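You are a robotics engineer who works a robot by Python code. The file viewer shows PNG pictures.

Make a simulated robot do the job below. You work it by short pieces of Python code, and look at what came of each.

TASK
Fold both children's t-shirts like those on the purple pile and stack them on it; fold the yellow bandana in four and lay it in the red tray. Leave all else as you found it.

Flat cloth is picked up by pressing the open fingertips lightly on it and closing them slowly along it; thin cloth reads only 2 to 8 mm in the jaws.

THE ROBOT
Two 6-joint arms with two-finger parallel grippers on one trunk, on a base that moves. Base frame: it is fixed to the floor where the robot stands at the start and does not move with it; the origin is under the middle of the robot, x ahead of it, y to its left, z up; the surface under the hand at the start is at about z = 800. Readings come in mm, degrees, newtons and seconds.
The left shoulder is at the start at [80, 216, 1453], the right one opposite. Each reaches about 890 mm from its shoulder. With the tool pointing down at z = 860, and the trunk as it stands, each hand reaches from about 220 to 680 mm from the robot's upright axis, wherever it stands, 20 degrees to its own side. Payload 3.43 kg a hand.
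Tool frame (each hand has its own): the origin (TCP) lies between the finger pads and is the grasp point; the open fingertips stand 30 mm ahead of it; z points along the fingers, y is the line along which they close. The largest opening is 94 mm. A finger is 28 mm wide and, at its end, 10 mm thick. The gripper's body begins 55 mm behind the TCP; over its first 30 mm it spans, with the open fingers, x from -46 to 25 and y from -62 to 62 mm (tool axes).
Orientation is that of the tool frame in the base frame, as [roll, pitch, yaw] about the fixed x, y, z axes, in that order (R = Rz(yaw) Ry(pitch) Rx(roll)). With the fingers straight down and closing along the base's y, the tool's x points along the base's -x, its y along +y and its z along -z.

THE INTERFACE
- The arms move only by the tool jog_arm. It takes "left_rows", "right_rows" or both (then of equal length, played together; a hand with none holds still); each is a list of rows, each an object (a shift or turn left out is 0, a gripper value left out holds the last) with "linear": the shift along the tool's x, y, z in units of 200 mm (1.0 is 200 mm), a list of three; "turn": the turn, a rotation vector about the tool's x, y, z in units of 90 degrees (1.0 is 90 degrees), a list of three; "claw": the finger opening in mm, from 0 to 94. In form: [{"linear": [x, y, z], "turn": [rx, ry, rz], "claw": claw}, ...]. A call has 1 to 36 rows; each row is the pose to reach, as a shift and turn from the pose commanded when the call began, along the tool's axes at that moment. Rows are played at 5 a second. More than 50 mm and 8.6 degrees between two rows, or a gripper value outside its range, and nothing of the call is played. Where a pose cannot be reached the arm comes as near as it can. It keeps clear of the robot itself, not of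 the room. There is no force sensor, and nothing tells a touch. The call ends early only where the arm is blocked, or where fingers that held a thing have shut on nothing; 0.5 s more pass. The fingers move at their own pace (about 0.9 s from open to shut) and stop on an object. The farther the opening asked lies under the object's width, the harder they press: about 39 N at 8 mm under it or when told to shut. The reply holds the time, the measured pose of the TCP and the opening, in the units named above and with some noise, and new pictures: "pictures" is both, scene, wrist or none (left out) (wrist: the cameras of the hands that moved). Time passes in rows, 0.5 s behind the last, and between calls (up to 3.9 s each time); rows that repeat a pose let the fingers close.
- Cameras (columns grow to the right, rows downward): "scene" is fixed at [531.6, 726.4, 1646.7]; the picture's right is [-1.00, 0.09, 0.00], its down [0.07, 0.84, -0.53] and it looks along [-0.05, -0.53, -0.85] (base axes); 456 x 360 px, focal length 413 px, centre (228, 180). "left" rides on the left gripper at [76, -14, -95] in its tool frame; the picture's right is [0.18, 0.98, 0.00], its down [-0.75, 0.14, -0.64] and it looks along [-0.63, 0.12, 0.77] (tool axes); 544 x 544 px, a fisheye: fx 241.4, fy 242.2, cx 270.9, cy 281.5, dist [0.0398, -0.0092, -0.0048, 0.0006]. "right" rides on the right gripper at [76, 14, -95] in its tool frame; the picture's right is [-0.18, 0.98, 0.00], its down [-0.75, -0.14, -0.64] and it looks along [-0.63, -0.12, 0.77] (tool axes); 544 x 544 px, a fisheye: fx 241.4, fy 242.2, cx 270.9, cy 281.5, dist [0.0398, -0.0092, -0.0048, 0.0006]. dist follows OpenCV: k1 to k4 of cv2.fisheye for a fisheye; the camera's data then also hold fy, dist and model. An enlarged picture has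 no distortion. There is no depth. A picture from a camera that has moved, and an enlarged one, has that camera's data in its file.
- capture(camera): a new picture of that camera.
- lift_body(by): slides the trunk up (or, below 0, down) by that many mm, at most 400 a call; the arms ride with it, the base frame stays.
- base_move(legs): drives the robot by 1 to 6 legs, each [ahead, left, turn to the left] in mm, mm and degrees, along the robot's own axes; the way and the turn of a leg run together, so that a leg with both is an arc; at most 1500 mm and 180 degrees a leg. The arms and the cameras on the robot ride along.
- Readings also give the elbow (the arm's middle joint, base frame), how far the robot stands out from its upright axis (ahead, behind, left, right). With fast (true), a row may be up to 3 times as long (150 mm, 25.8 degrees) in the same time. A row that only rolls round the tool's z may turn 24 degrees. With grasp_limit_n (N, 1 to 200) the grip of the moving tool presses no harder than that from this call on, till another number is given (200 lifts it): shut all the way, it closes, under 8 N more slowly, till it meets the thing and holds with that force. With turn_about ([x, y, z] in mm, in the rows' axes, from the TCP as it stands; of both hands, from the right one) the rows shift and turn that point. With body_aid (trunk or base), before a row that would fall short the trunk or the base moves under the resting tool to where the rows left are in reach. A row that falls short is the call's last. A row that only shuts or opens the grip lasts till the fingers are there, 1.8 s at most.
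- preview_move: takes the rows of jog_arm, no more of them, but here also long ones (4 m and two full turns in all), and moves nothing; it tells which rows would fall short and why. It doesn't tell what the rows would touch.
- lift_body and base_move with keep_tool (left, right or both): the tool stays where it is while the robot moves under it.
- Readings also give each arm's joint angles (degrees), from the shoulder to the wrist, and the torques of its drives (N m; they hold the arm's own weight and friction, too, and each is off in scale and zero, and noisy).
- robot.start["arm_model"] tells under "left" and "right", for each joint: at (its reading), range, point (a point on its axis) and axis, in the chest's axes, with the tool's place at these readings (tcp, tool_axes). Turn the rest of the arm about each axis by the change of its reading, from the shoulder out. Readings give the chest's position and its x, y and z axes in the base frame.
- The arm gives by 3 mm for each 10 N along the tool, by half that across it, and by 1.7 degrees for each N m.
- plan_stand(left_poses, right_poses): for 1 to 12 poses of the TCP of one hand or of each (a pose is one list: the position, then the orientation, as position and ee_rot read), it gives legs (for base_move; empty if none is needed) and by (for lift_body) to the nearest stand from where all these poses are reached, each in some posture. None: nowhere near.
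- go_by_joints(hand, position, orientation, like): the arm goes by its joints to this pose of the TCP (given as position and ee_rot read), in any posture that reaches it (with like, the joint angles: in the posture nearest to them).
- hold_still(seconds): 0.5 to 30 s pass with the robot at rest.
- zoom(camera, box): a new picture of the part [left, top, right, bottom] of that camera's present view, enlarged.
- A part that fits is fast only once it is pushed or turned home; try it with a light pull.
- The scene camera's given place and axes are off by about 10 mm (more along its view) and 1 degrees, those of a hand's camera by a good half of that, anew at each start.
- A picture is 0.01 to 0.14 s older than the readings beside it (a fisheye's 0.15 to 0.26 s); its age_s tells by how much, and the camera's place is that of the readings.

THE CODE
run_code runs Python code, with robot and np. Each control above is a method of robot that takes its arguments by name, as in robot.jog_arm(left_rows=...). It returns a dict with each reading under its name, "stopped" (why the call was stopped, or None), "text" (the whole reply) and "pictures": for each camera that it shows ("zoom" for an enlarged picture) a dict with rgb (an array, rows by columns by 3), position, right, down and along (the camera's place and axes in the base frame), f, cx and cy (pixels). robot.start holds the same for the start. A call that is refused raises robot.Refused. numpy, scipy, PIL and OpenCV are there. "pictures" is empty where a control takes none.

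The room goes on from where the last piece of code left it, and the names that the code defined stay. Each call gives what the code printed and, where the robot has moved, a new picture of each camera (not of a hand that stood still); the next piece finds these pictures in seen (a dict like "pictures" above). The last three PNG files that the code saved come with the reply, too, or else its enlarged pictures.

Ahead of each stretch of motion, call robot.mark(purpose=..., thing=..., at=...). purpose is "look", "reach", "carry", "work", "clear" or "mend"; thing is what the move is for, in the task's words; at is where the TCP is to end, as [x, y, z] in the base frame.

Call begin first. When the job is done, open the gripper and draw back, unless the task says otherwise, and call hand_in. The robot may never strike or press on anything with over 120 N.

Request:
begin()

```text
The code runs in /workdir/runs/start0.
t: 0.0
left_position: [462.2, 377.5, 1000.4]
left_ee_rot: [180.0, 0.0, -180.0]
left_opening: 94.1
left_joint angles: [23.0, 11.9, 0.0, 102.8, 0.0, -114.8, -22.9]
left_joint torques: [-2.06, 17.09, -0.93, 5.17, 0.01, 0.08, -0.11]
left_elbow: [182.0, 259.0, 1106.0]
right_position: [446.6, -113.5, 940.7]
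right_ee_rot: [-179.9, 0.1, 179.9]
right_opening: 94.1
right_joint angles: [-15.6, 4.4, 0.0, 101.5, -0.1, -105.8, 15.7]
right_joint torques: [-0.68, 10.33, -0.06, 8.9, 0.16, -0.06, 0.13]
right_elbow: [142.0, -198.0, 1095.0]
trunk travel left (down, up): [-785.0, 55.0]
robot x, y, heading: [-4.5, 1.5, -0.1]
stands out: [510.0, 330.0, 440.0, 300.0]
chest position: [0.3, 0.1, 1453.1]
chest axes: [[1.0, 0.0, -0.0002], [0.0, 1.0, -0.0001], [0.0002, 0.0001, 1.0]]
at 0 s; pictures: scene, right, left
```

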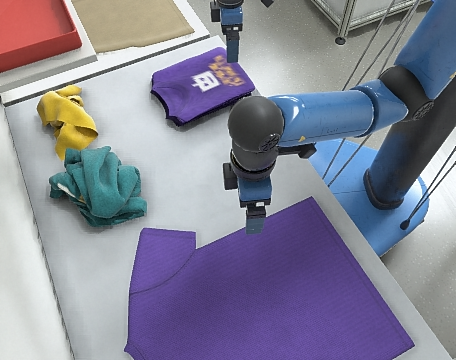

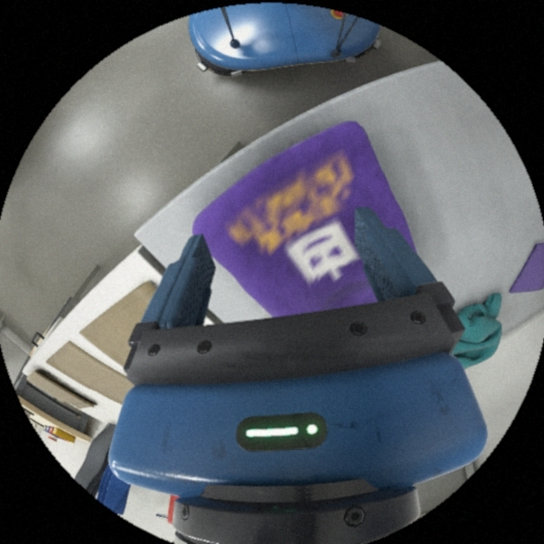

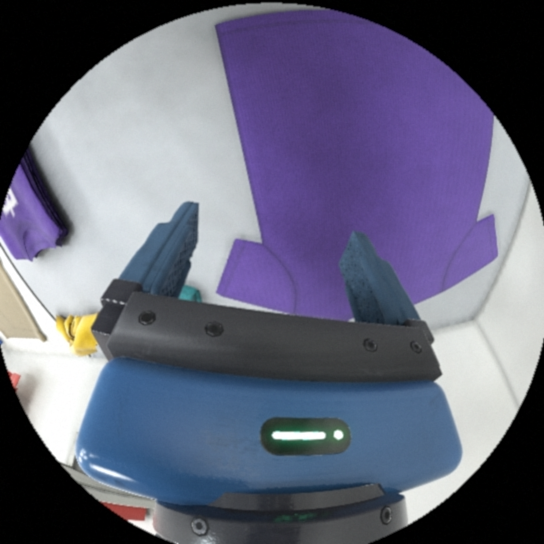

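```python
import pprint
from PIL import Image
print({k:(v if k not in('pictures',) else list(v.keys())) for k,v in robot.start.items() if k!='text'})
P=robot.start['pictures']
for k in P: print(k,{a:b for a,b in P[k].items() if a!='rgb'})
z1=robot.zoom(camera='scene',box=[130,30,280,150])
z2=robot.zoom(camera='scene',box=[20,70,170,240])
z3=robot.zoom(camera='scene',box=[0,0,456,360])
print({a:b for a,b in z1['pictures']['zoom'].items() if a!='rgb'}, z1['pictures']['zoom']['rgb'].shape, z3['pictures']['zoom']['rgb'].shape)
```

```text
{'stopped': None, 't': 0.0, 'left_position': [462.2, 377.5, 1000.4], 'left_ee_rot': [180.0, 0.0, -180.0], 'left_opening': 94.1, 'left_joint angles': [23.0, 11.9, 0.0, 102.8, 0.0, -114.8, -22.9], 'left_joint torques': [-2.06, 17.09, -0.93, 5.17, 0.01, 0.08, -0.11], 'left_elbow': [182.0, 259.0, 1106.0], 'right_position': [446.6, -113.5, 940.7], 'right_ee_rot': [-179.9, 0.1, 179.9], 'right_opening': 94.1, 'right_joint angles': [-15.6, 4.4, 0.0, 101.5, -0.1, -105.8, 15.7], 'right_joint torques': [-0.68, 10.33, -0.06, 8.9, 0.16, -0.06, 0.13], 'right_elbow': [142.0, -198.0, 1095.0], 'trunk travel left (down, up)': [-785.0, 55.0], 'robot x, y, heading': [-4.5, 1.5, -0.1], 'stands out': [510.0, 330.0, 440.0, 300.0], 'chest position': [0.3, 0.1, 1453.1], 'chest axes': [[1.0, 0.0, -0.0002], [0.0, 1.0, -0.0001], [0.0002, 0.0001, 1.0]], 'pictures': ['scene', 'right', 'left'], 'arm_model': {'left': {'at': [22.95, 11.91, 0.0, 102.85, -0.02, -114.77, -22.94], 'range': [[-107.0, 107.0], [-66.0, 124.0], [0.0, 0.0], [2.0, 147.0], [-164.0, 164.0], [-115.0, 115.0], [-172.0, 172.0]], 'point': [[79.7, 215.5, 102.1], [79.7, 215.6, 0.2], [100.4, 224.3, -106.1], [182.0, 258.9, -346.7], [281.3, 300.9, -337.8], [461.8, 377.4, -247.3], [461.8, 377.4, -317.3]], 'axis':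 [[-0.0002, -0.0001, 1.0], [0.39, -0.9208, 0.0], [0.0, 0.0, 0.0], [0.39, -0.9208, 0.0], [-0.8361, -0.3541, -0.419], [0.3901, -0.9208, -0.0002], [0.0001, -0.0002, 1.0]], 'slides': [False, False, False, False, False, False, False], 'tcp': [461.8, 377.4, -452.3], 'tool_axes': [[-1.0, -0.0003, 0.0001], [-0.0003, 1.0, 0.0002], [-0.0001, 0.0002, -1.0]]}, 'right': {'at': [-15.64, 4.39, 0.0, 101.48, -0.13, -105.81, 15.71], 'range': [[-107.0, 107.0], [-66.0, 124.0], [0.0, 0.0], [2.0, 147.0], [-164.0, 164.0], [-115.0, 115.0], [-172.0, 172.0]], 'point': [[79.7, -215.7, 102.1], [79.7, -215.7, 0.2], [87.7, -213.5, -108.2], [142.0, -198.3, -358.3], [245.9, -169.2, -366.1], [445.9, -113.2, -307.1], [446.0, -113.3, -377.1]], 'axis': [[0.0002, 0.0001, -1.0], [0.2696, -0.963, 0.0], [0.0, 0.0, 0.0], [0.2696, -0.963, 0.0], [0.9262, 0.2594, 0.2735], [0.269, -0.9631, 0.0022], [0.0017, -0.0018, -1.0]], 'slides': [False, False, False, False, False, False, False], 'tcp': [446.2, -113.6, -512.1], 'tool_axes': [[-1.0, 0.0018, -0.0017], [0.0018, 1.0, -0.0018], [0.0017, -0.0018, -1.0]]}}}
scene {'position': array([ 531.6,  726.4, 1646.7]), 'right': array([-0.9962,  0.0875,  0.    ]), 'down': array([ 0.074 ,  0.842 , -0.5344]), 'along': array([-0.0468, -0.5324, -0.8452]), 'f': 413.2, 'cx': 228.0, 'cy': 180.0, 'age_s': 0.117}
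right {'position': array([ 371.7,  -99. , 1035.7]), 'right': array([ 0.1857,  0.9826, -0.0014]), 'down': array([ 0.7517, -0.1412,  0.6441]), 'along': array([ 0.6328, -0.1206, -0.7649]), 'f': 241.4, 'cx': 270.9, 'cy': 281.5, 'fy': 242.2, 'dist': array([ 0.0398, -0.0092, -0.0048,  0.0006]), 'model': 'fisheye', 'age_s': 0.253}
left {'position': array([ 385.5,  362.9, 1095.2]), 'right': array([-1.844e-01,  9.829e-01,  1.000e-04]), 'down': array([0.7532, 0.1412, 0.6426]), 'along': array([ 0.6315,  0.1185, -0.7663]), 'f': 241.4, 'cx': 270.9, 'cy': 281.5, 'fy': 242.2, 'dist': array([ 0.0398, -0.0092, -0.0048,  0.0006]), 'model': 'fisheye', 'age_s': 0.218}
{'position': array([ 531.6,  726.4, 1646.7]), 'right': array([-0.9962,  0.0875,  0.    ]), 'down': array([ 0.074 ,  0.842 , -0.5344]), 'along': array([-0.0468, -0.5324, -0.8452]), 'f': 1239.7, 'cx': 297.0, 'cy': 450.0, 'age_s': 0.117} (360, 456, 3) (360, 456, 3)
at 0 s; pictures: 002_zoom.png, 003_zoom.png, 004_zoom.png
```

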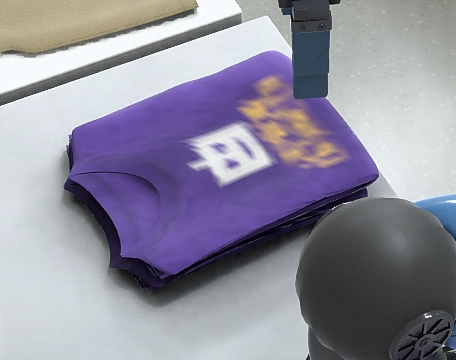

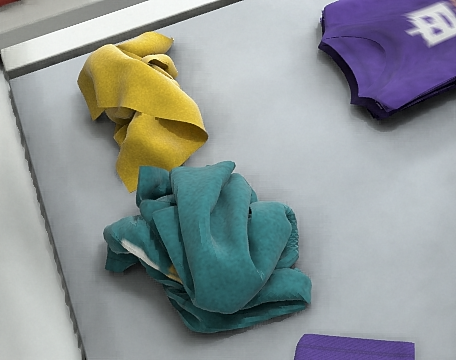

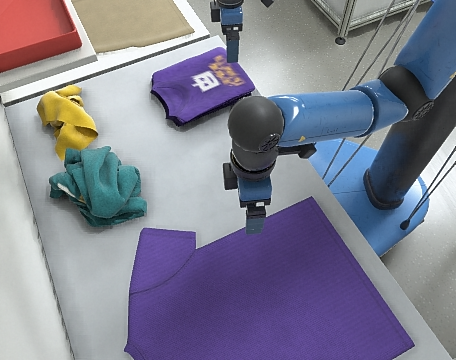

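```python
import cv2, numpy as np
from PIL import Image, ImageDraw
def proj(cam, X):
    X=np.asarray(X,float); d=X-cam['position']
    x=d@cam['right']; y=d@cam['down']; z=d@cam['along']
    if cam.get('model')=='fisheye':
        r=np.hypot(x,y); th=np.arctan2(r,z); k=cam['dist']
        td=th*(1+k[0]*th**2+k[1]*th**4+k[2]*th**6+k[3]*th**8)
        s=td/np.maximum(r,1e-9)
        u=cam['f']*x*s+cam['cx']; v=cam['fy']*y*s+cam['cy']
        bad=th>1.45
    else:
        u=cam['f']*x/z+cam['cx']; v=cam['f']*y/z+cam['cy']; bad=z<=0
    u=np.where(bad,-1e4,u); v=np.where(bad,-1e4,v)
    return np.stack([u,v],-1)
def ray(cam,u,v):
    if cam.get('model')=='fisheye':
        x=(u-cam['cx'])/cam['f']; y=(v-cam['cy'])/cam['fy']; td=np.hypot(x,y); k=cam['dist']; th=td
        for _ in range(20):
            f=th*(1+k[0]*th**2+k[1]*th**4+k[2]*th**6+k[3]*th**8)-td
            th-=f/(1+3*k[0]*th**2+5*k[1]*th**4+7*k[2]*th**6+9*k[3]*th**8)
        s=np.sin(th)/max(td,1e-9); d=x*s*cam['right']+y*s*cam['down']+np.cos(th)*cam['along']
    else:
        d=(u-cam['cx'])/cam['f']*cam['right']+(v-cam['cy'])/cam['f']*cam['down']+cam['along']
    return d/np.linalg.norm(d)
def px2w(cam,u,v,z=800):
    d=ray(cam,u,v); t=(z-cam['position'][2])/d[2]; return cam['position']+t*d
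def ortho_raw(cam,xr,yr,z=800,s=1.0):
    # picture up = +x, picture left = +y
    xs=np.arange(xr[1],xr[0],-1/s); ys=np.arange(yr[1],yr[0],-1/s)
    X,Y=np.meshgrid(xs,ys,indexing='ij')
    uv=proj(cam,np.stack([X,Y,np.full_like(X,z)],-1)).astype(np.float32)
    off=0.0
    im=cv2.remap(np.ascontiguousarray(cam['rgb']),uv[...,0]-off,uv[...,1]-off,cv2.INTER_CUBIC)
    h,w=cam['rgb'].shape[:2]
    m=(uv[...,0]>=1)&(uv[...,0]<=w-2)&(uv[...,1]>=1)&(uv[...,1]<=h-2)
    return im,m
def grid(im,xr,yr,s,step=100):
    im=Image.fromarray(im); d=ImageDraw.Draw(im,'RGBA')
    for x in range(int(np.ceil(xr[0]/step))*step,int(xr[1])+1,step):
        r=(xr[1]-x)*s; d.line([(0,r),(im.width,r)],fill=(255,0,0,70)); d.text((2,r-11),str(x),fill=(255,0,0,255))
    for y in range(int(np.ceil(yr[0]/step))*step,int(yr[1])+1,step):
        c=(yr[1]-y)*s; d.line([(c,0),(c,im.height)],fill=(255,0,0,70)); d.text((c+2,2),str(y),fill=(255,0,0,255))
    return im
def ortho(cam,xr,yr,z=800,s=1.0,step=100,name=None):
    im,m=ortho_raw(cam,xr,yr,z,s)
    g=grid(im,xr,yr,s,step)
    if name: g.save(name)
    return g
def scene_tiles(n=3):
    out=[]
    W,H=456/n,360/n
    for i in range(n):
        for j in range(n):
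            l=max(0,i*W-4); t=max(0,j*H-3); r=min(456,(i+1)*W+4); b=min(360,(j+1)*H+3)
            out.append(robot.zoom(camera='scene',box=[int(l),int(t),int(np.ceil(r)),int(np.ceil(b))])['pictures']['zoom'])
    return out
def mosaic(tiles,xr,yr,z=800,s=1.0):
    acc=None
    for t in tiles:
        im,m=ortho_raw(t,xr,yr,z,s)
        if acc is None: acc=np.zeros_like(im)
        acc[m]=im[m]
    return acc
T0=scene_tiles(3)
xr=(100,1100); yr=(-700,1000)
grid(mosaic(T0,xr,yr,800,0.8),xr,yr,0.8).save('a.png')
ortho(P['left'],xr,yr,800,0.8,name='b.png')
ortho(P['right'],xr,yr,800,0.8,name='c.png')
```

```text
at 0 s; pictures: a.png, b.png, c.png
```

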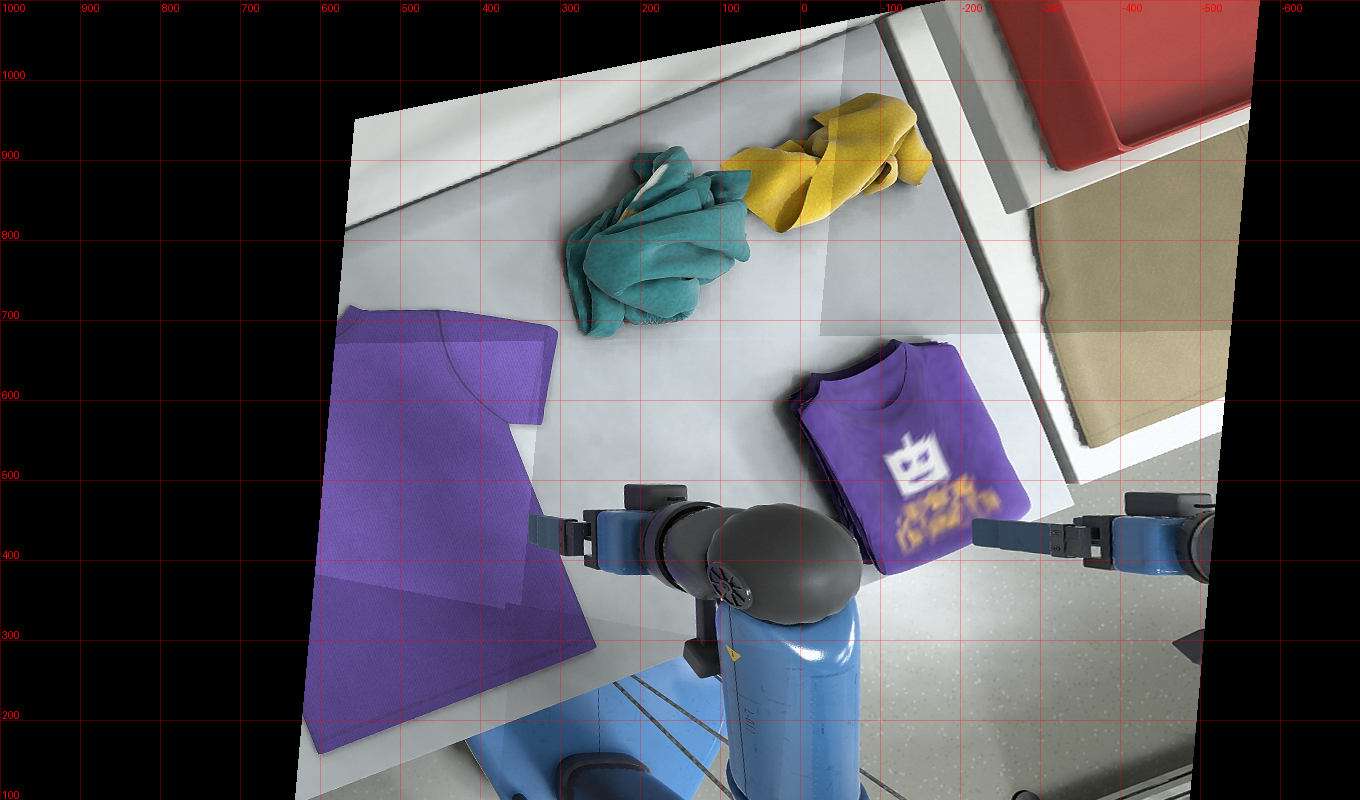

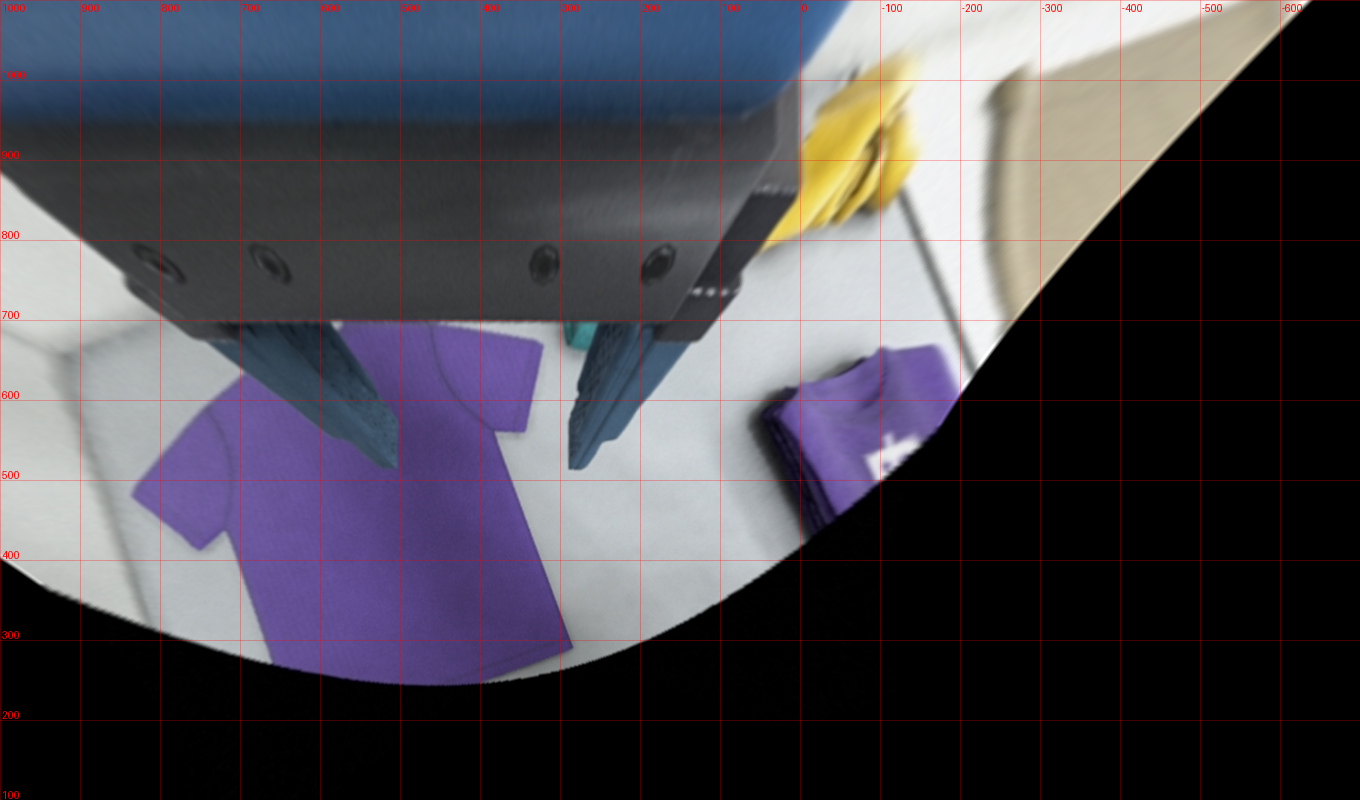

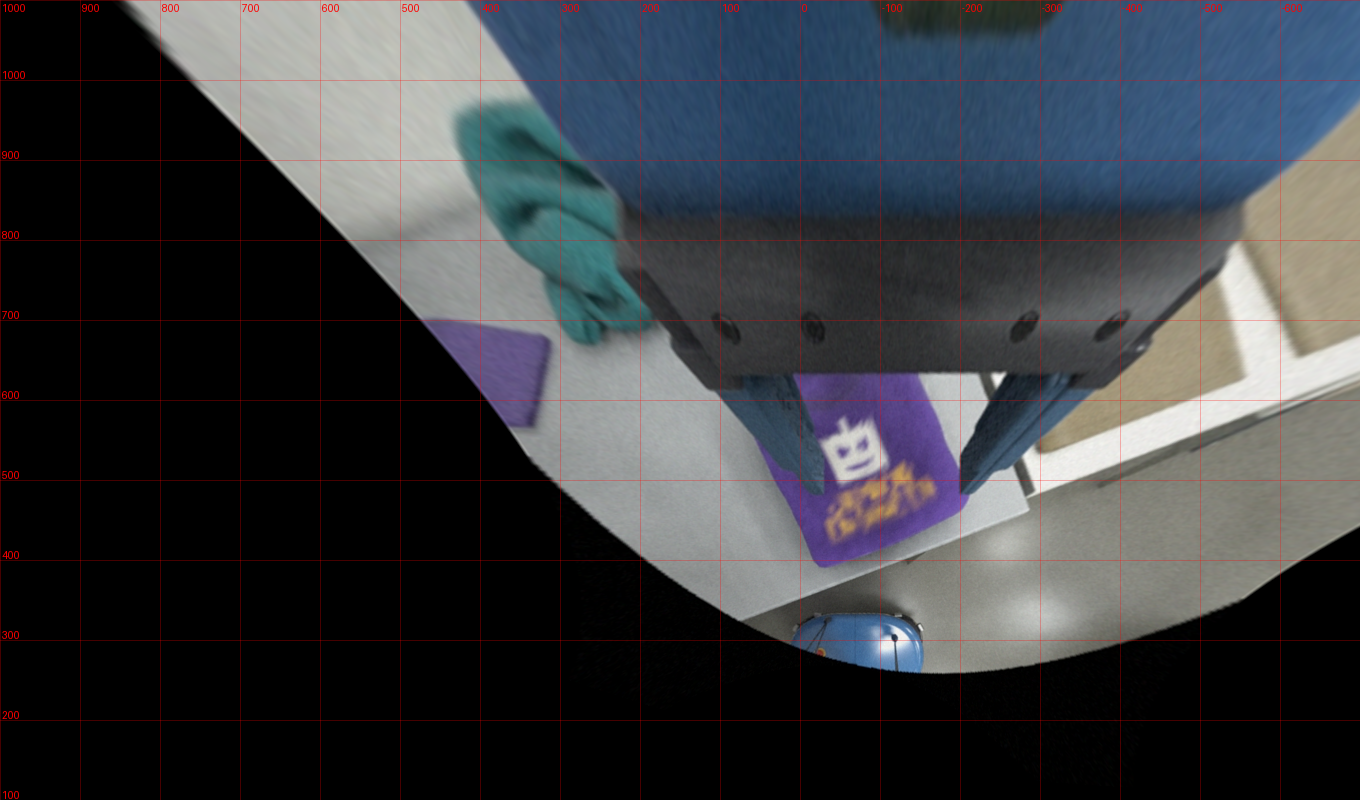

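```python
def Z(cam,box,name=None,scale=2):
    z=robot.zoom(camera=cam,box=box)['pictures']['zoom']
    if name:
        im=Image.fromarray(z['rgb']); im=im.resize((int(im.width*scale),int(im.height*scale)),Image.LANCZOS); im.save(name)
    return z
za=Z('scene',[140,60,226,135],'a.png')
zb=Z('left',[0,130,130,290],'b.png',1.5)
zc=Z('right',[10,230,200,520],'c.png',1.5)
```

```text
at 0 s; pictures: a.png, b.png, c.png
```

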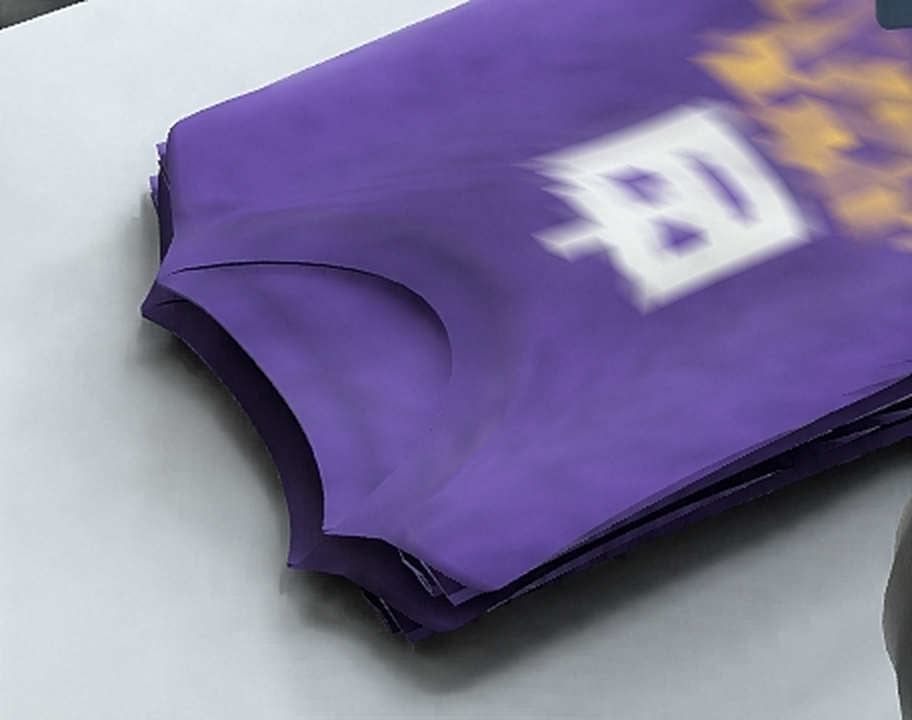

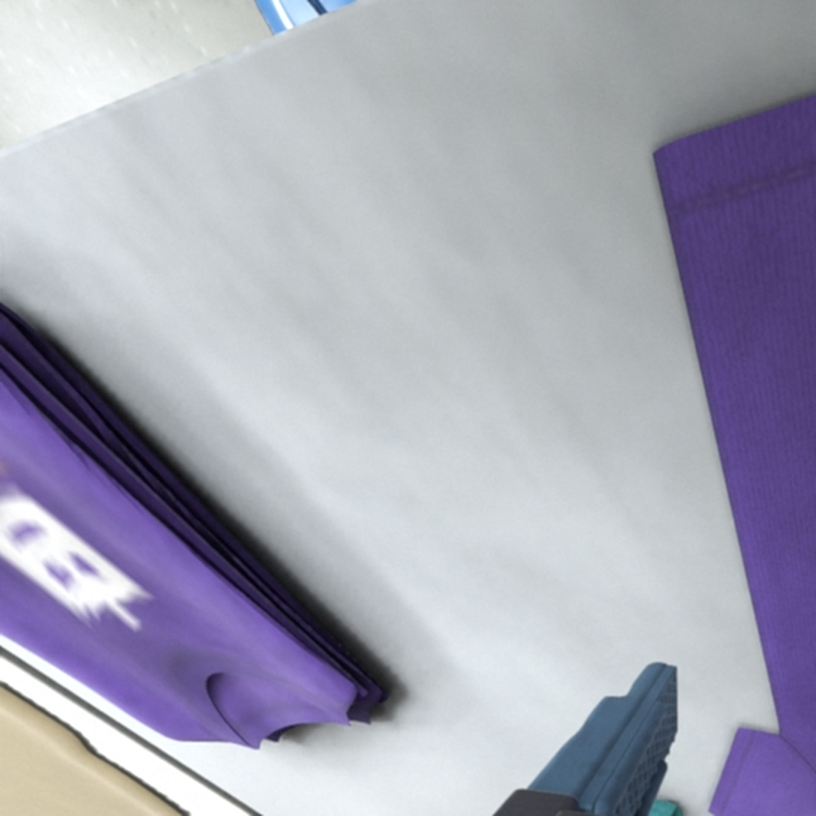

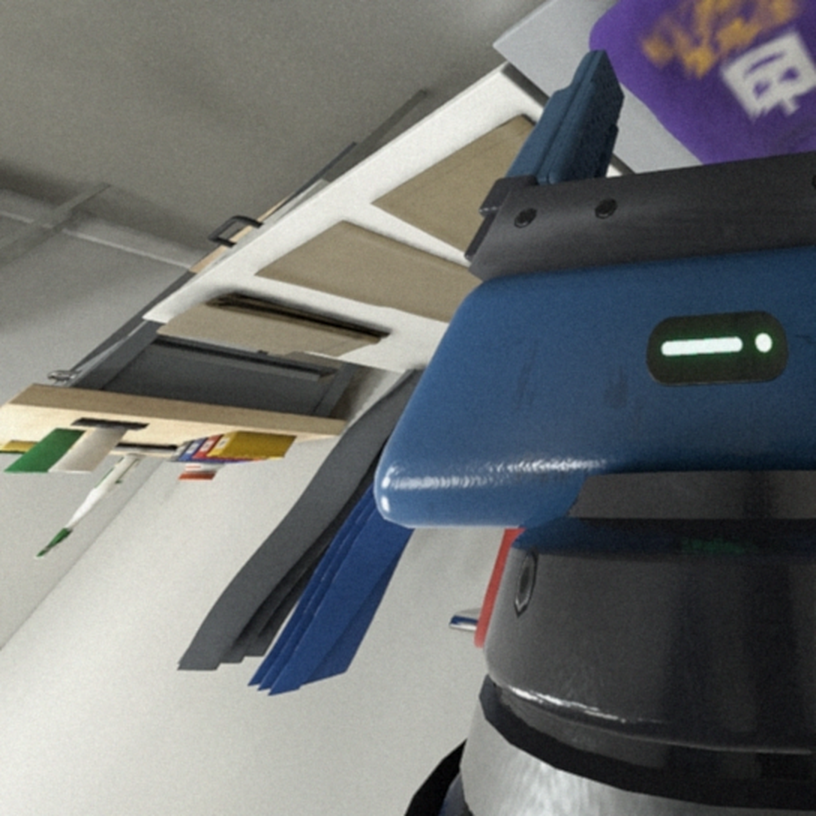

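```python
za=Z('scene',[0,0,140,110],'a.png')
zb=Z('left',[0,300,170,520],'b.png',1.5)
zc=Z('left',[380,100,544,460],'c.png',1.5)
```

```text
at 0 s; pictures: a.png, b.png, c.png
```

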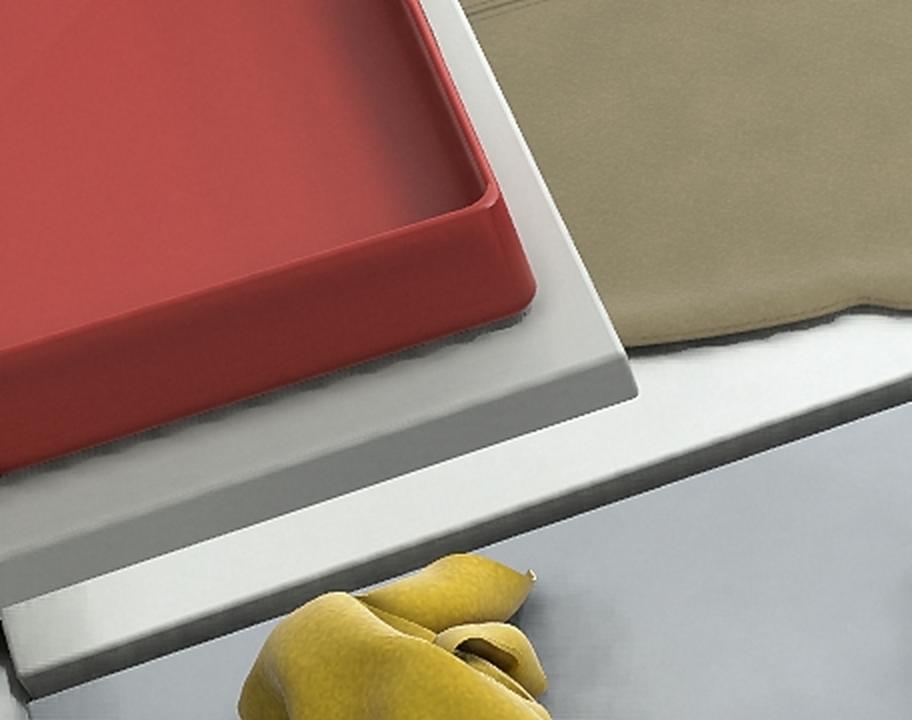

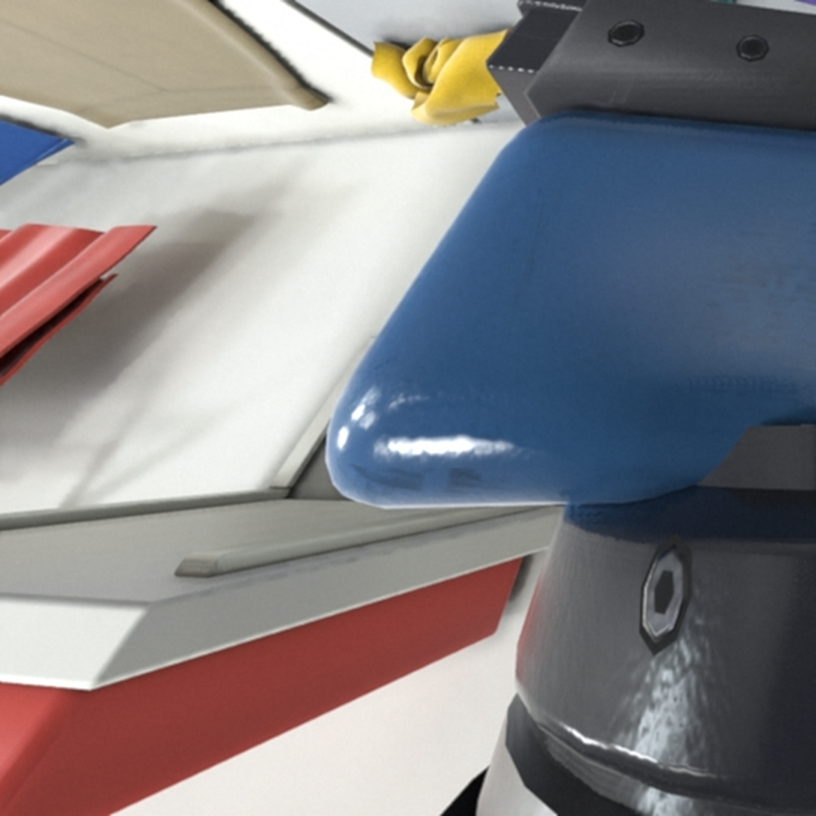

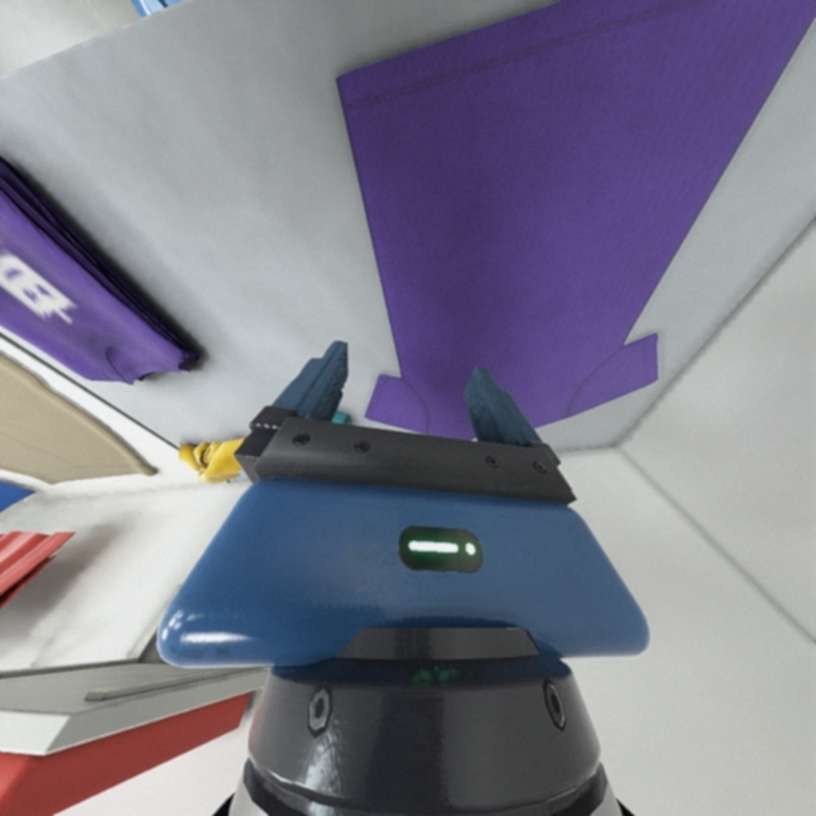

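```python
def tri(obs):
    A=np.zeros((3,3)); b=np.zeros(3)
    for cam,u,v in obs:
        d=ray(cam,u,v); M=np.eye(3)-np.outer(d,d); A+=M; b+=M@cam['position']
    X=np.linalg.solve(A,b)
    err=[np.linalg.norm(np.cross(ray(c,u,v),X-c['position'])) for c,u,v in obs]
    return X.round(1),np.round(err,1)
print(tri([(za,626/2,355/2),(zb,93/1.5,688/1.5)]))
print(tri([(za,637/2,397/2),(zb,147/1.5,603/1.5)]))
# virtual pinhole pictures for exact corner picks
s1=Z('scene',[130,215,215,282],'a.png')
l1=Z('left',[205,220,285,310],'b.png',1.5)
r1=Z('right',[480,220,544,310],'c.png',1.5)
```

```text
(array([ 712.4,  148.3, 1155.7]), array([6.6, 6.6]))
(array([ 713.7,  145.5, 1139.4]), array([6.2, 6.2]))
at 0 s; pictures: a.png, b.png, c.png
```

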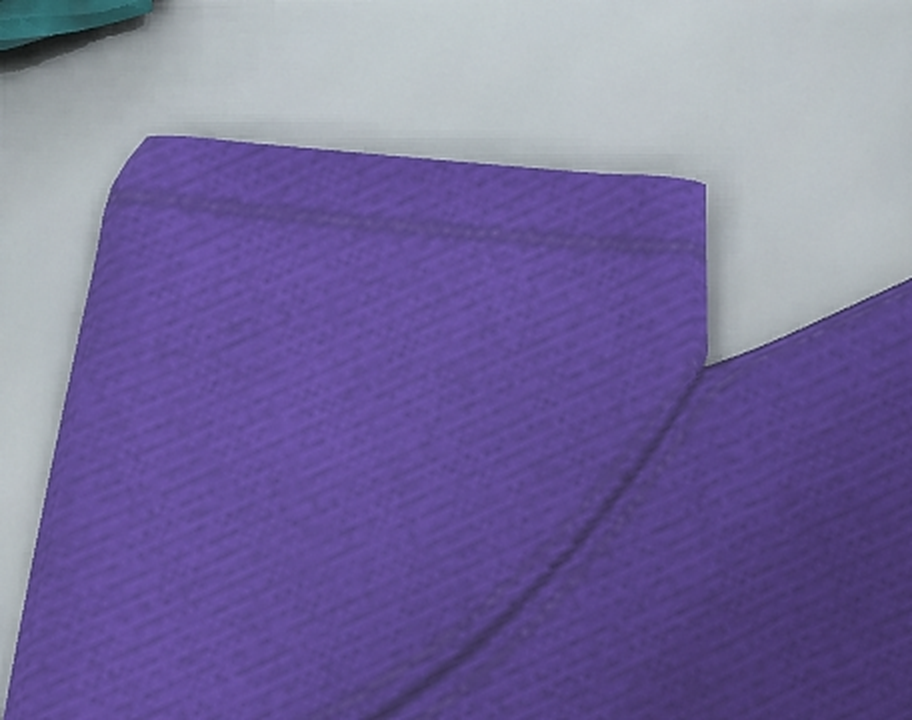

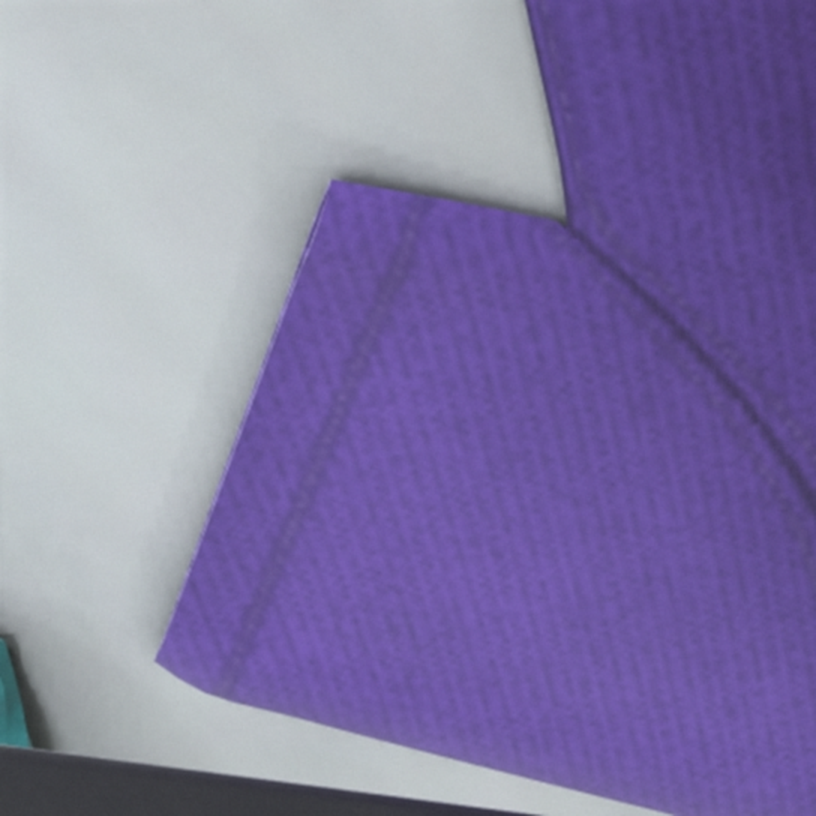

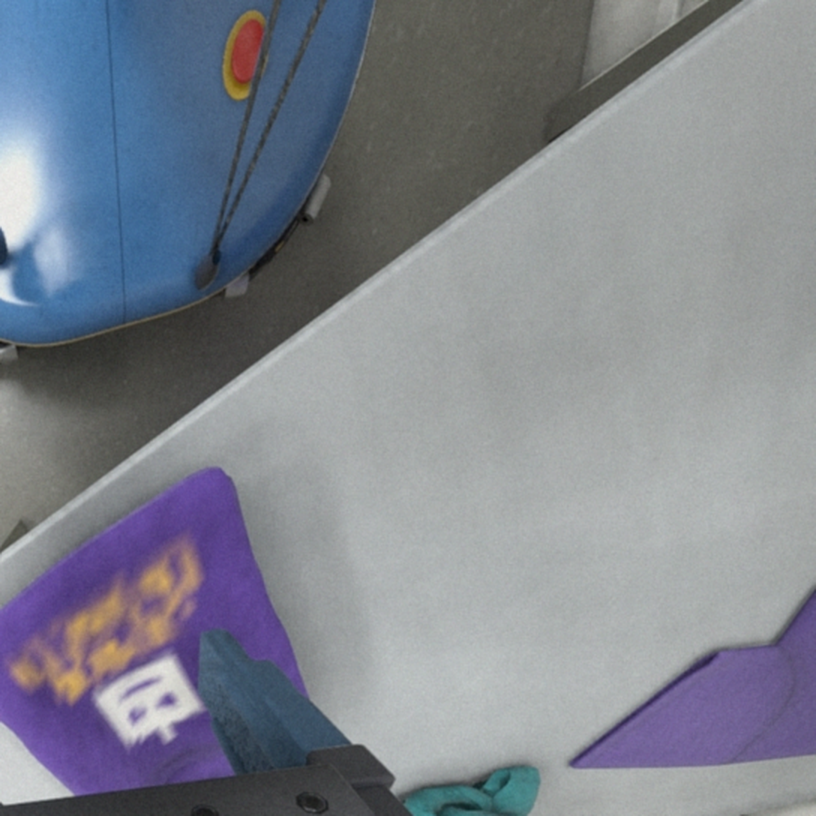

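```python
s2=Z('scene',[185,25,265,95],'a.png')
s3=Z('scene',[235,180,325,245],'b.png')
r2=Z('right',[120,150,380,320],'c.png',1.5)
l2=Z('left',[0,20,260,290])
Image.fromarray(l2['rgb']).resize((816,816),Image.LANCZOS).save('d.png')
```

```text
at 0 s; pictures: b.png, c.png, d.png
```

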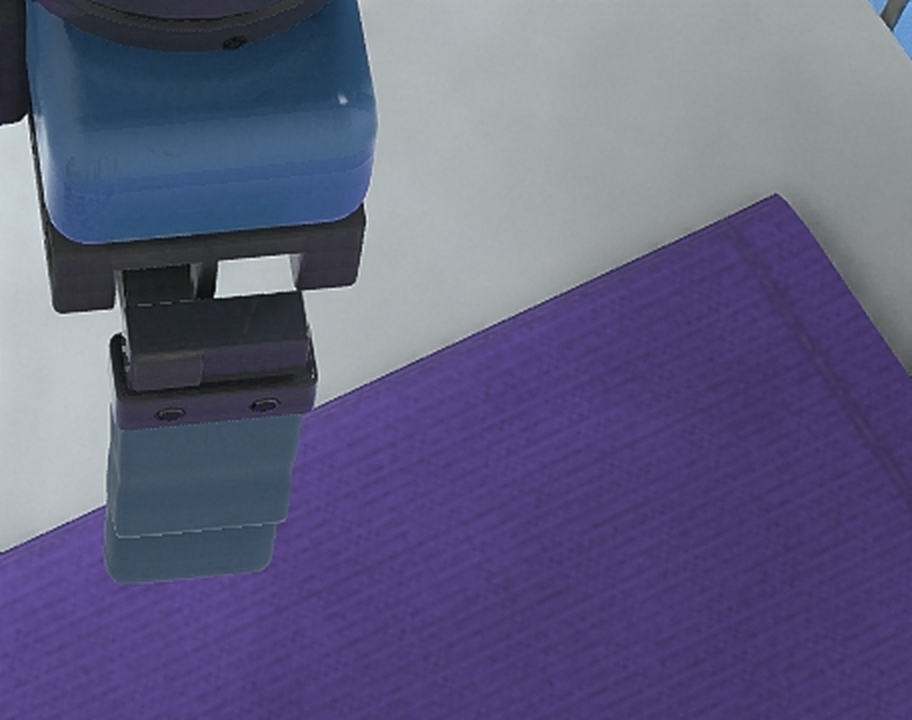

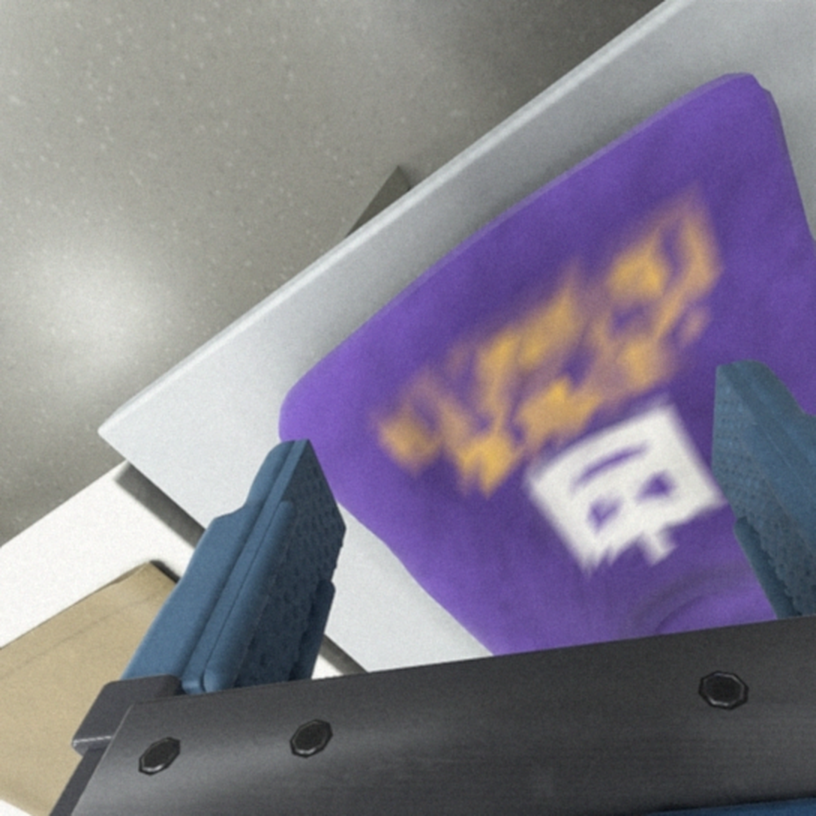

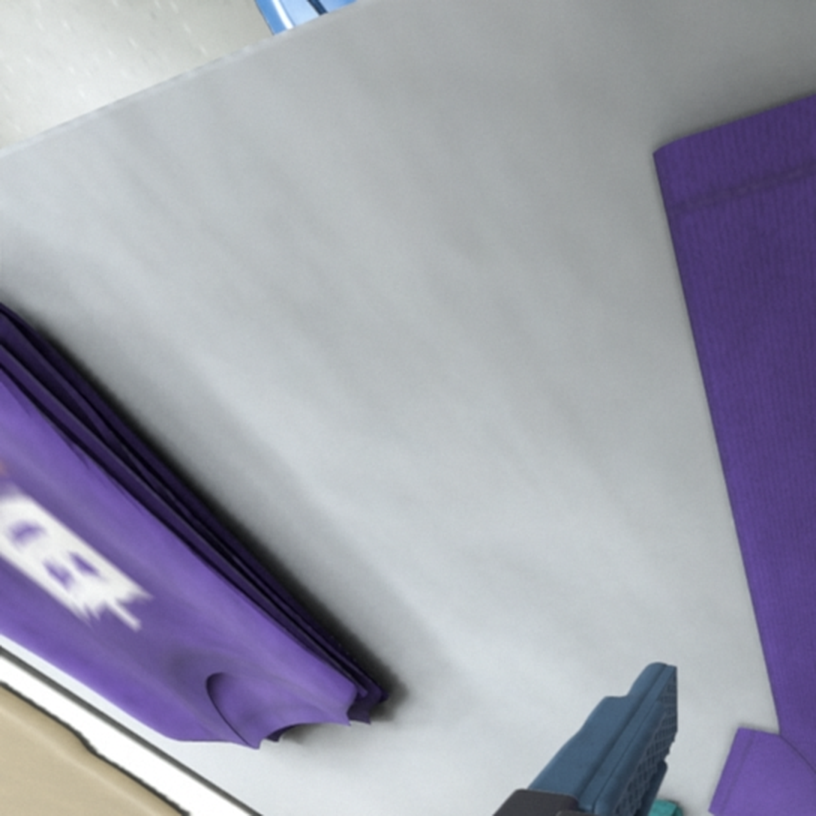

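```python
Image.fromarray(s2['rgb']).resize((912,720),Image.LANCZOS).save('a.png')
s4=Z('scene',[140,60,226,135])
```

```text
at 0 s; pictures: a.png
```

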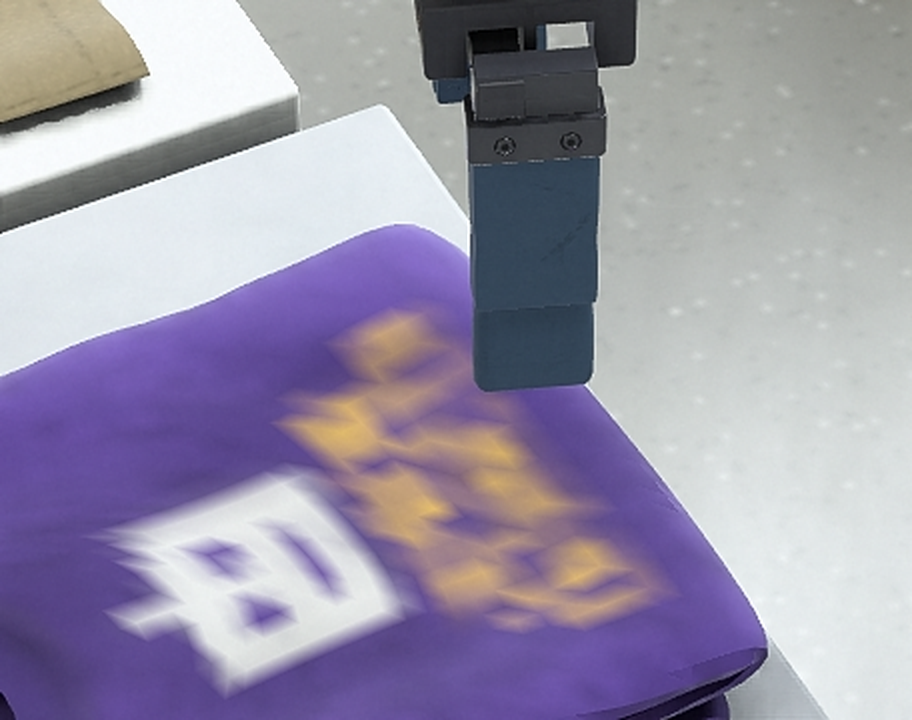

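```python
from scipy.spatial.transform import Rotation as Rot
from scipy.optimize import least_squares
def Rm(rpy): return Rot.from_euler('xyz',rpy,degrees=True).as_matrix()
S0=robot.start
TP={h:(np.array(S0[h+'_position']),Rm(S0[h+'_ee_rot'])) for h in('left','right')}
def corr(cam,name,p,Rt=None):
    c=dict(cam)
    Rt=np.eye(3) if name=='scene' else Rt
    dR=Rt@Rot.from_rotvec(np.radians(p[3:6])).as_matrix()@Rt.T
    c['position']=cam['position']+Rt@p[:3]
    for k in('right','down','along'): c[k]=dR@cam[k]
    return c
S,L,R_='scene','left','right'
def o(n,c,u,v):
    k=2 if n==S else 1.5
    return (n,c,u/k,v/k)
pts={
'A':[o(S,s1,148,136),o(L,l1,156,660),o(R_,r1,570,765)],
'B':[o(S,s1,706,184),o(L,l1,332,180),o(R_,r1,716,652)],
'C':[o(S,s1,706,367),o(L,l1,567,221),o(R_,r1,778,644)],
'hem':[o(S,s3,778,194),o(L,l2,654,153)],
'tc':[o(S,s2,382,104),o(R_,r2,100,431)],
'e1':[o(S,s2,218,556),o(R_,r2,603,512),o(L,l2,58,575)],
'e2':[o(S,s2,262,611),o(R_,r2,657,488),o(L,l2,84,565)],
'n1':[o(S,s4,324,530),o(L,l2,347,723)],
'n2':[o(S,s4,158,278),o(L,l2,259,749)],
'sh1':[o(S,za,626,355),o(L,zb,93,688)],
'sh2':[o(S,za,637,397),o(L,zb,147,603)],
}
known=[(o(S,s3,190,578),TP[L][0]+np.array([0,55,-30]),2.),(o(S,s2,535,387),TP[R_][0]+np.array([0,55,-30]),2.)]
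names=list(pts)
X0=np.array([tri([(c,u,v) for n,c,u,v in pts[k]])[0] for k in names])
print(dict(zip(names,X0.tolist())))
def res(p):
    cp={S:p[:6],L:p[6:12],R_:p[12:18]}; zt=p[18]; X=p[19:].reshape(-1,3); r=[]
    def one(ob,Xk,sig):
        n,c,u,v=ob; cc=corr(c,n,cp[n],None if n==S else TP[n][1])
        return np.cross(ray(cc,u,v),Xk-cc['position'])/sig
    for k,Xk in zip(names,X):
        for ob in pts[k]: r+=list(one(ob,Xk,1.0))
        if k in('A','B','C','hem'): r.append((Xk[2]-zt-3)/1.5)
        if k=='tc': r.append((Xk[2]-zt)/1.0)
    for ob,Xk,sg in known: r+=list(one(ob,Xk,sg))
    r+=list(p[:3]/8)+list(p[3:6]/0.7)
    for i in(6,12): r+=list(p[i:i+3]/3.5)+list(p[i+3:i+6]/0.4)
    r.append((zt-800)/10)
    return np.array(r)
sol=least_squares(res,np.r_[np.zeros(18),800,X0.ravel()])
p=sol.x; print(sol.cost); print(p[:18].reshape(3,6).round(2),p[18]); print(dict(zip(names,p[19:].reshape(-1,3).round(1).tolist())))
cov=np.linalg.inv(sol.jac.T@sol.jac); print(np.sqrt(np.diag(cov))[:19].round(2))
CP={S:p[:6],L:p[6:12],R_:p[12:18]}
for n,c in((R_,r2),(L,l2)):
    for pp in(np.zeros(6),CP[n]):
        cc=corr(c,n,pp,TP[n][1])
        print(n,[(proj(cc,TP[n][0]+TP[n][1]@np.array([x,y,30]))*1.5).round().tolist() for y in(-47,47) for x in(14,-14)])
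```

```text
{'A': [678.7, 314.2, 800.6], 'B': [565.1, 336.1, 802.8], 'C': [566.5, 374.9, 801.8], 'hem': [320.8, 310.6, 898.5], 'tc': [463.6, -274.3, 835.2], 'e1': [520.4, -88.1, 839.7], 'e2': [510.7, -66.8, 840.7], 'n1': [627.3, -20.4, 794.2], 'n2': [676.0, -123.9, 792.7], 'sh1': [712.4, 148.3, 1155.7], 'sh2': [713.7, 145.5, 1139.4]}
12.415098459113468
[[ 3.77 -4.75 -8.86  1.09 -0.15 -0.71]
 [-4.13 -3.01 -3.33 -0.02 -0.49 -0.51]
 [ 1.89 -4.77 -5.52  0.06 -0.05  0.02]] 797.1826518041503
{'A': [683.3, 320.6, 799.9], 'B': [569.9, 343.3, 800.3], 'C': [571.4, 382.3, 799.5], 'hem': [297.2, 280.2, 800.4], 'tc': [465.1, -296.3, 797.4], 'e1': [524.8, -85.0, 832.4], 'e2': [515.1, -63.0, 833.5], 'n1': [616.1, 22.9, 823.8], 'n2': [659.7, -69.1, 825.0], 'sh1': [702.0, 164.1, 1154.7], 'sh2': [703.3, 161.7, 1139.3]}
[4.34 3.45 5.6  0.26 0.32 0.21 1.88 2.08 2.41 0.22 0.3  0.24 2.12 2.95
 2.43 0.28 0.34 0.23 3.35]
right [[275.0, 451.0], [319.0, 545.0], [693.0, 379.0], [689.0, 488.0]]
right [[304.0, 442.0], [343.0, 534.0], [709.0, 372.0], [704.0, 479.0]]
left [[671.0, 688.0], [673.0, 752.0], [920.0, 730.0], [895.0, 786.0]]
left [[680.0, 670.0], [681.0, 737.0], [929.0, 716.0], [901.0, 773.0]]
at 0 s; pictures: none, as the robot has not moved
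```

```python
known+=[(o(R_,r2,308,440),TP[R_][0]+TP[R_][1]@np.array([13.5,-47,30]),1.),(o(R_,r2,717,366),TP[R_][0]+TP[R_][1]@np.array([13.5,47,30]),1.),
        (o(L,l2,677,667),TP[L][0]+TP[L][1]@np.array([13.5,-47,30]),1.)]
sol=least_squares(res,sol.x); p=sol.x; print(sol.cost); print(p[:18].reshape(3,6).round(2),p[18]); print(dict(zip(names,p[19:].reshape(-1,3).round(1).tolist())))
CP={S:p[:6].copy(),L:p[6:12].copy(),R_:p[12:18].copy()}
ZT=799.
state=dict(robot.start)
def C(cam,name):
    if name==S: return corr(cam,S,CP[S])
    return corr(cam,name,CP[name],Rm(state[name+'_ee_rot']))
sc=C(P['scene'],S)
# table front edge from the scene picture
e1=p[19:].reshape(-1,3)[names.index('tc')]
e2=px2w(sc,445,360*0+347,ZT); print(e1,e2)
for q in((380,258),(400,287),(420,313),(455,357)): print(px2w(sc,*q,ZT))
TH=21.0
def setframe(th):
    global TH,RT
    TH=th; RT=Rot.from_euler('z',th,degrees=True).as_matrix()
setframe(21.0)
def W(t): return RT@np.asarray(t,float)      # table axes -> base
def Tb(w): return RT.T@np.asarray(w,float)   # base -> table axes
def tcam(cam):
    c=dict(cam)
    for k in('position','right','down','along'): c[k]=RT.T@cam[k]
    return c
def TC(cam,name): return tcam(C(cam,name))
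xr=(250,1050); yr=(-650,750)
grid(mosaic([TC(t,S) for t in T0],xr,yr,ZT,1.0),xr,yr,1.0,50).save('a.png')
ortho(TC(P['left'],L),xr,yr,ZT,1.0,50,name='b.png')
ortho(TC(P['right'],R_),xr,yr,ZT,1.0,50,name='c.png')
```

```text
13.388151355303757
[[ 3.58 -3.07 -7.57  1.06 -0.24 -0.71]
 [-4.93 -1.98 -3.71  0.01 -0.54 -0.46]
 [ 0.81 -6.46 -5.44 -0.06 -0.05 -0.05]] 797.3295052538718
{'A': [684.8, 321.1, 800.1], 'B': [571.1, 343.9, 800.4], 'C': [572.6, 383.0, 799.7], 'hem': [298.1, 281.1, 800.6], 'tc': [466.1, -296.9, 797.6], 'e1': [525.9, -86.0, 832.1], 'e2': [516.3, -64.0, 833.1], 'n1': [617.4, 22.7, 823.8], 'n2': [661.1, -69.7, 825.0], 'sh1': [703.0, 164.5, 1155.6], 'sh2': [704.3, 162.1, 1140.1]}
[ 466.13486062 -296.94874496  797.57528684] [111.79198623 628.87719157 799.        ]
[183.47989085 442.56500179 799.        ]
[160.74653678 507.66074712 799.        ]
[137.65771124 562.48540344 799.        ]
[ 99.61616819 647.90021906 799.        ]
at 0 s; pictures: a.png, b.png, c.png
```

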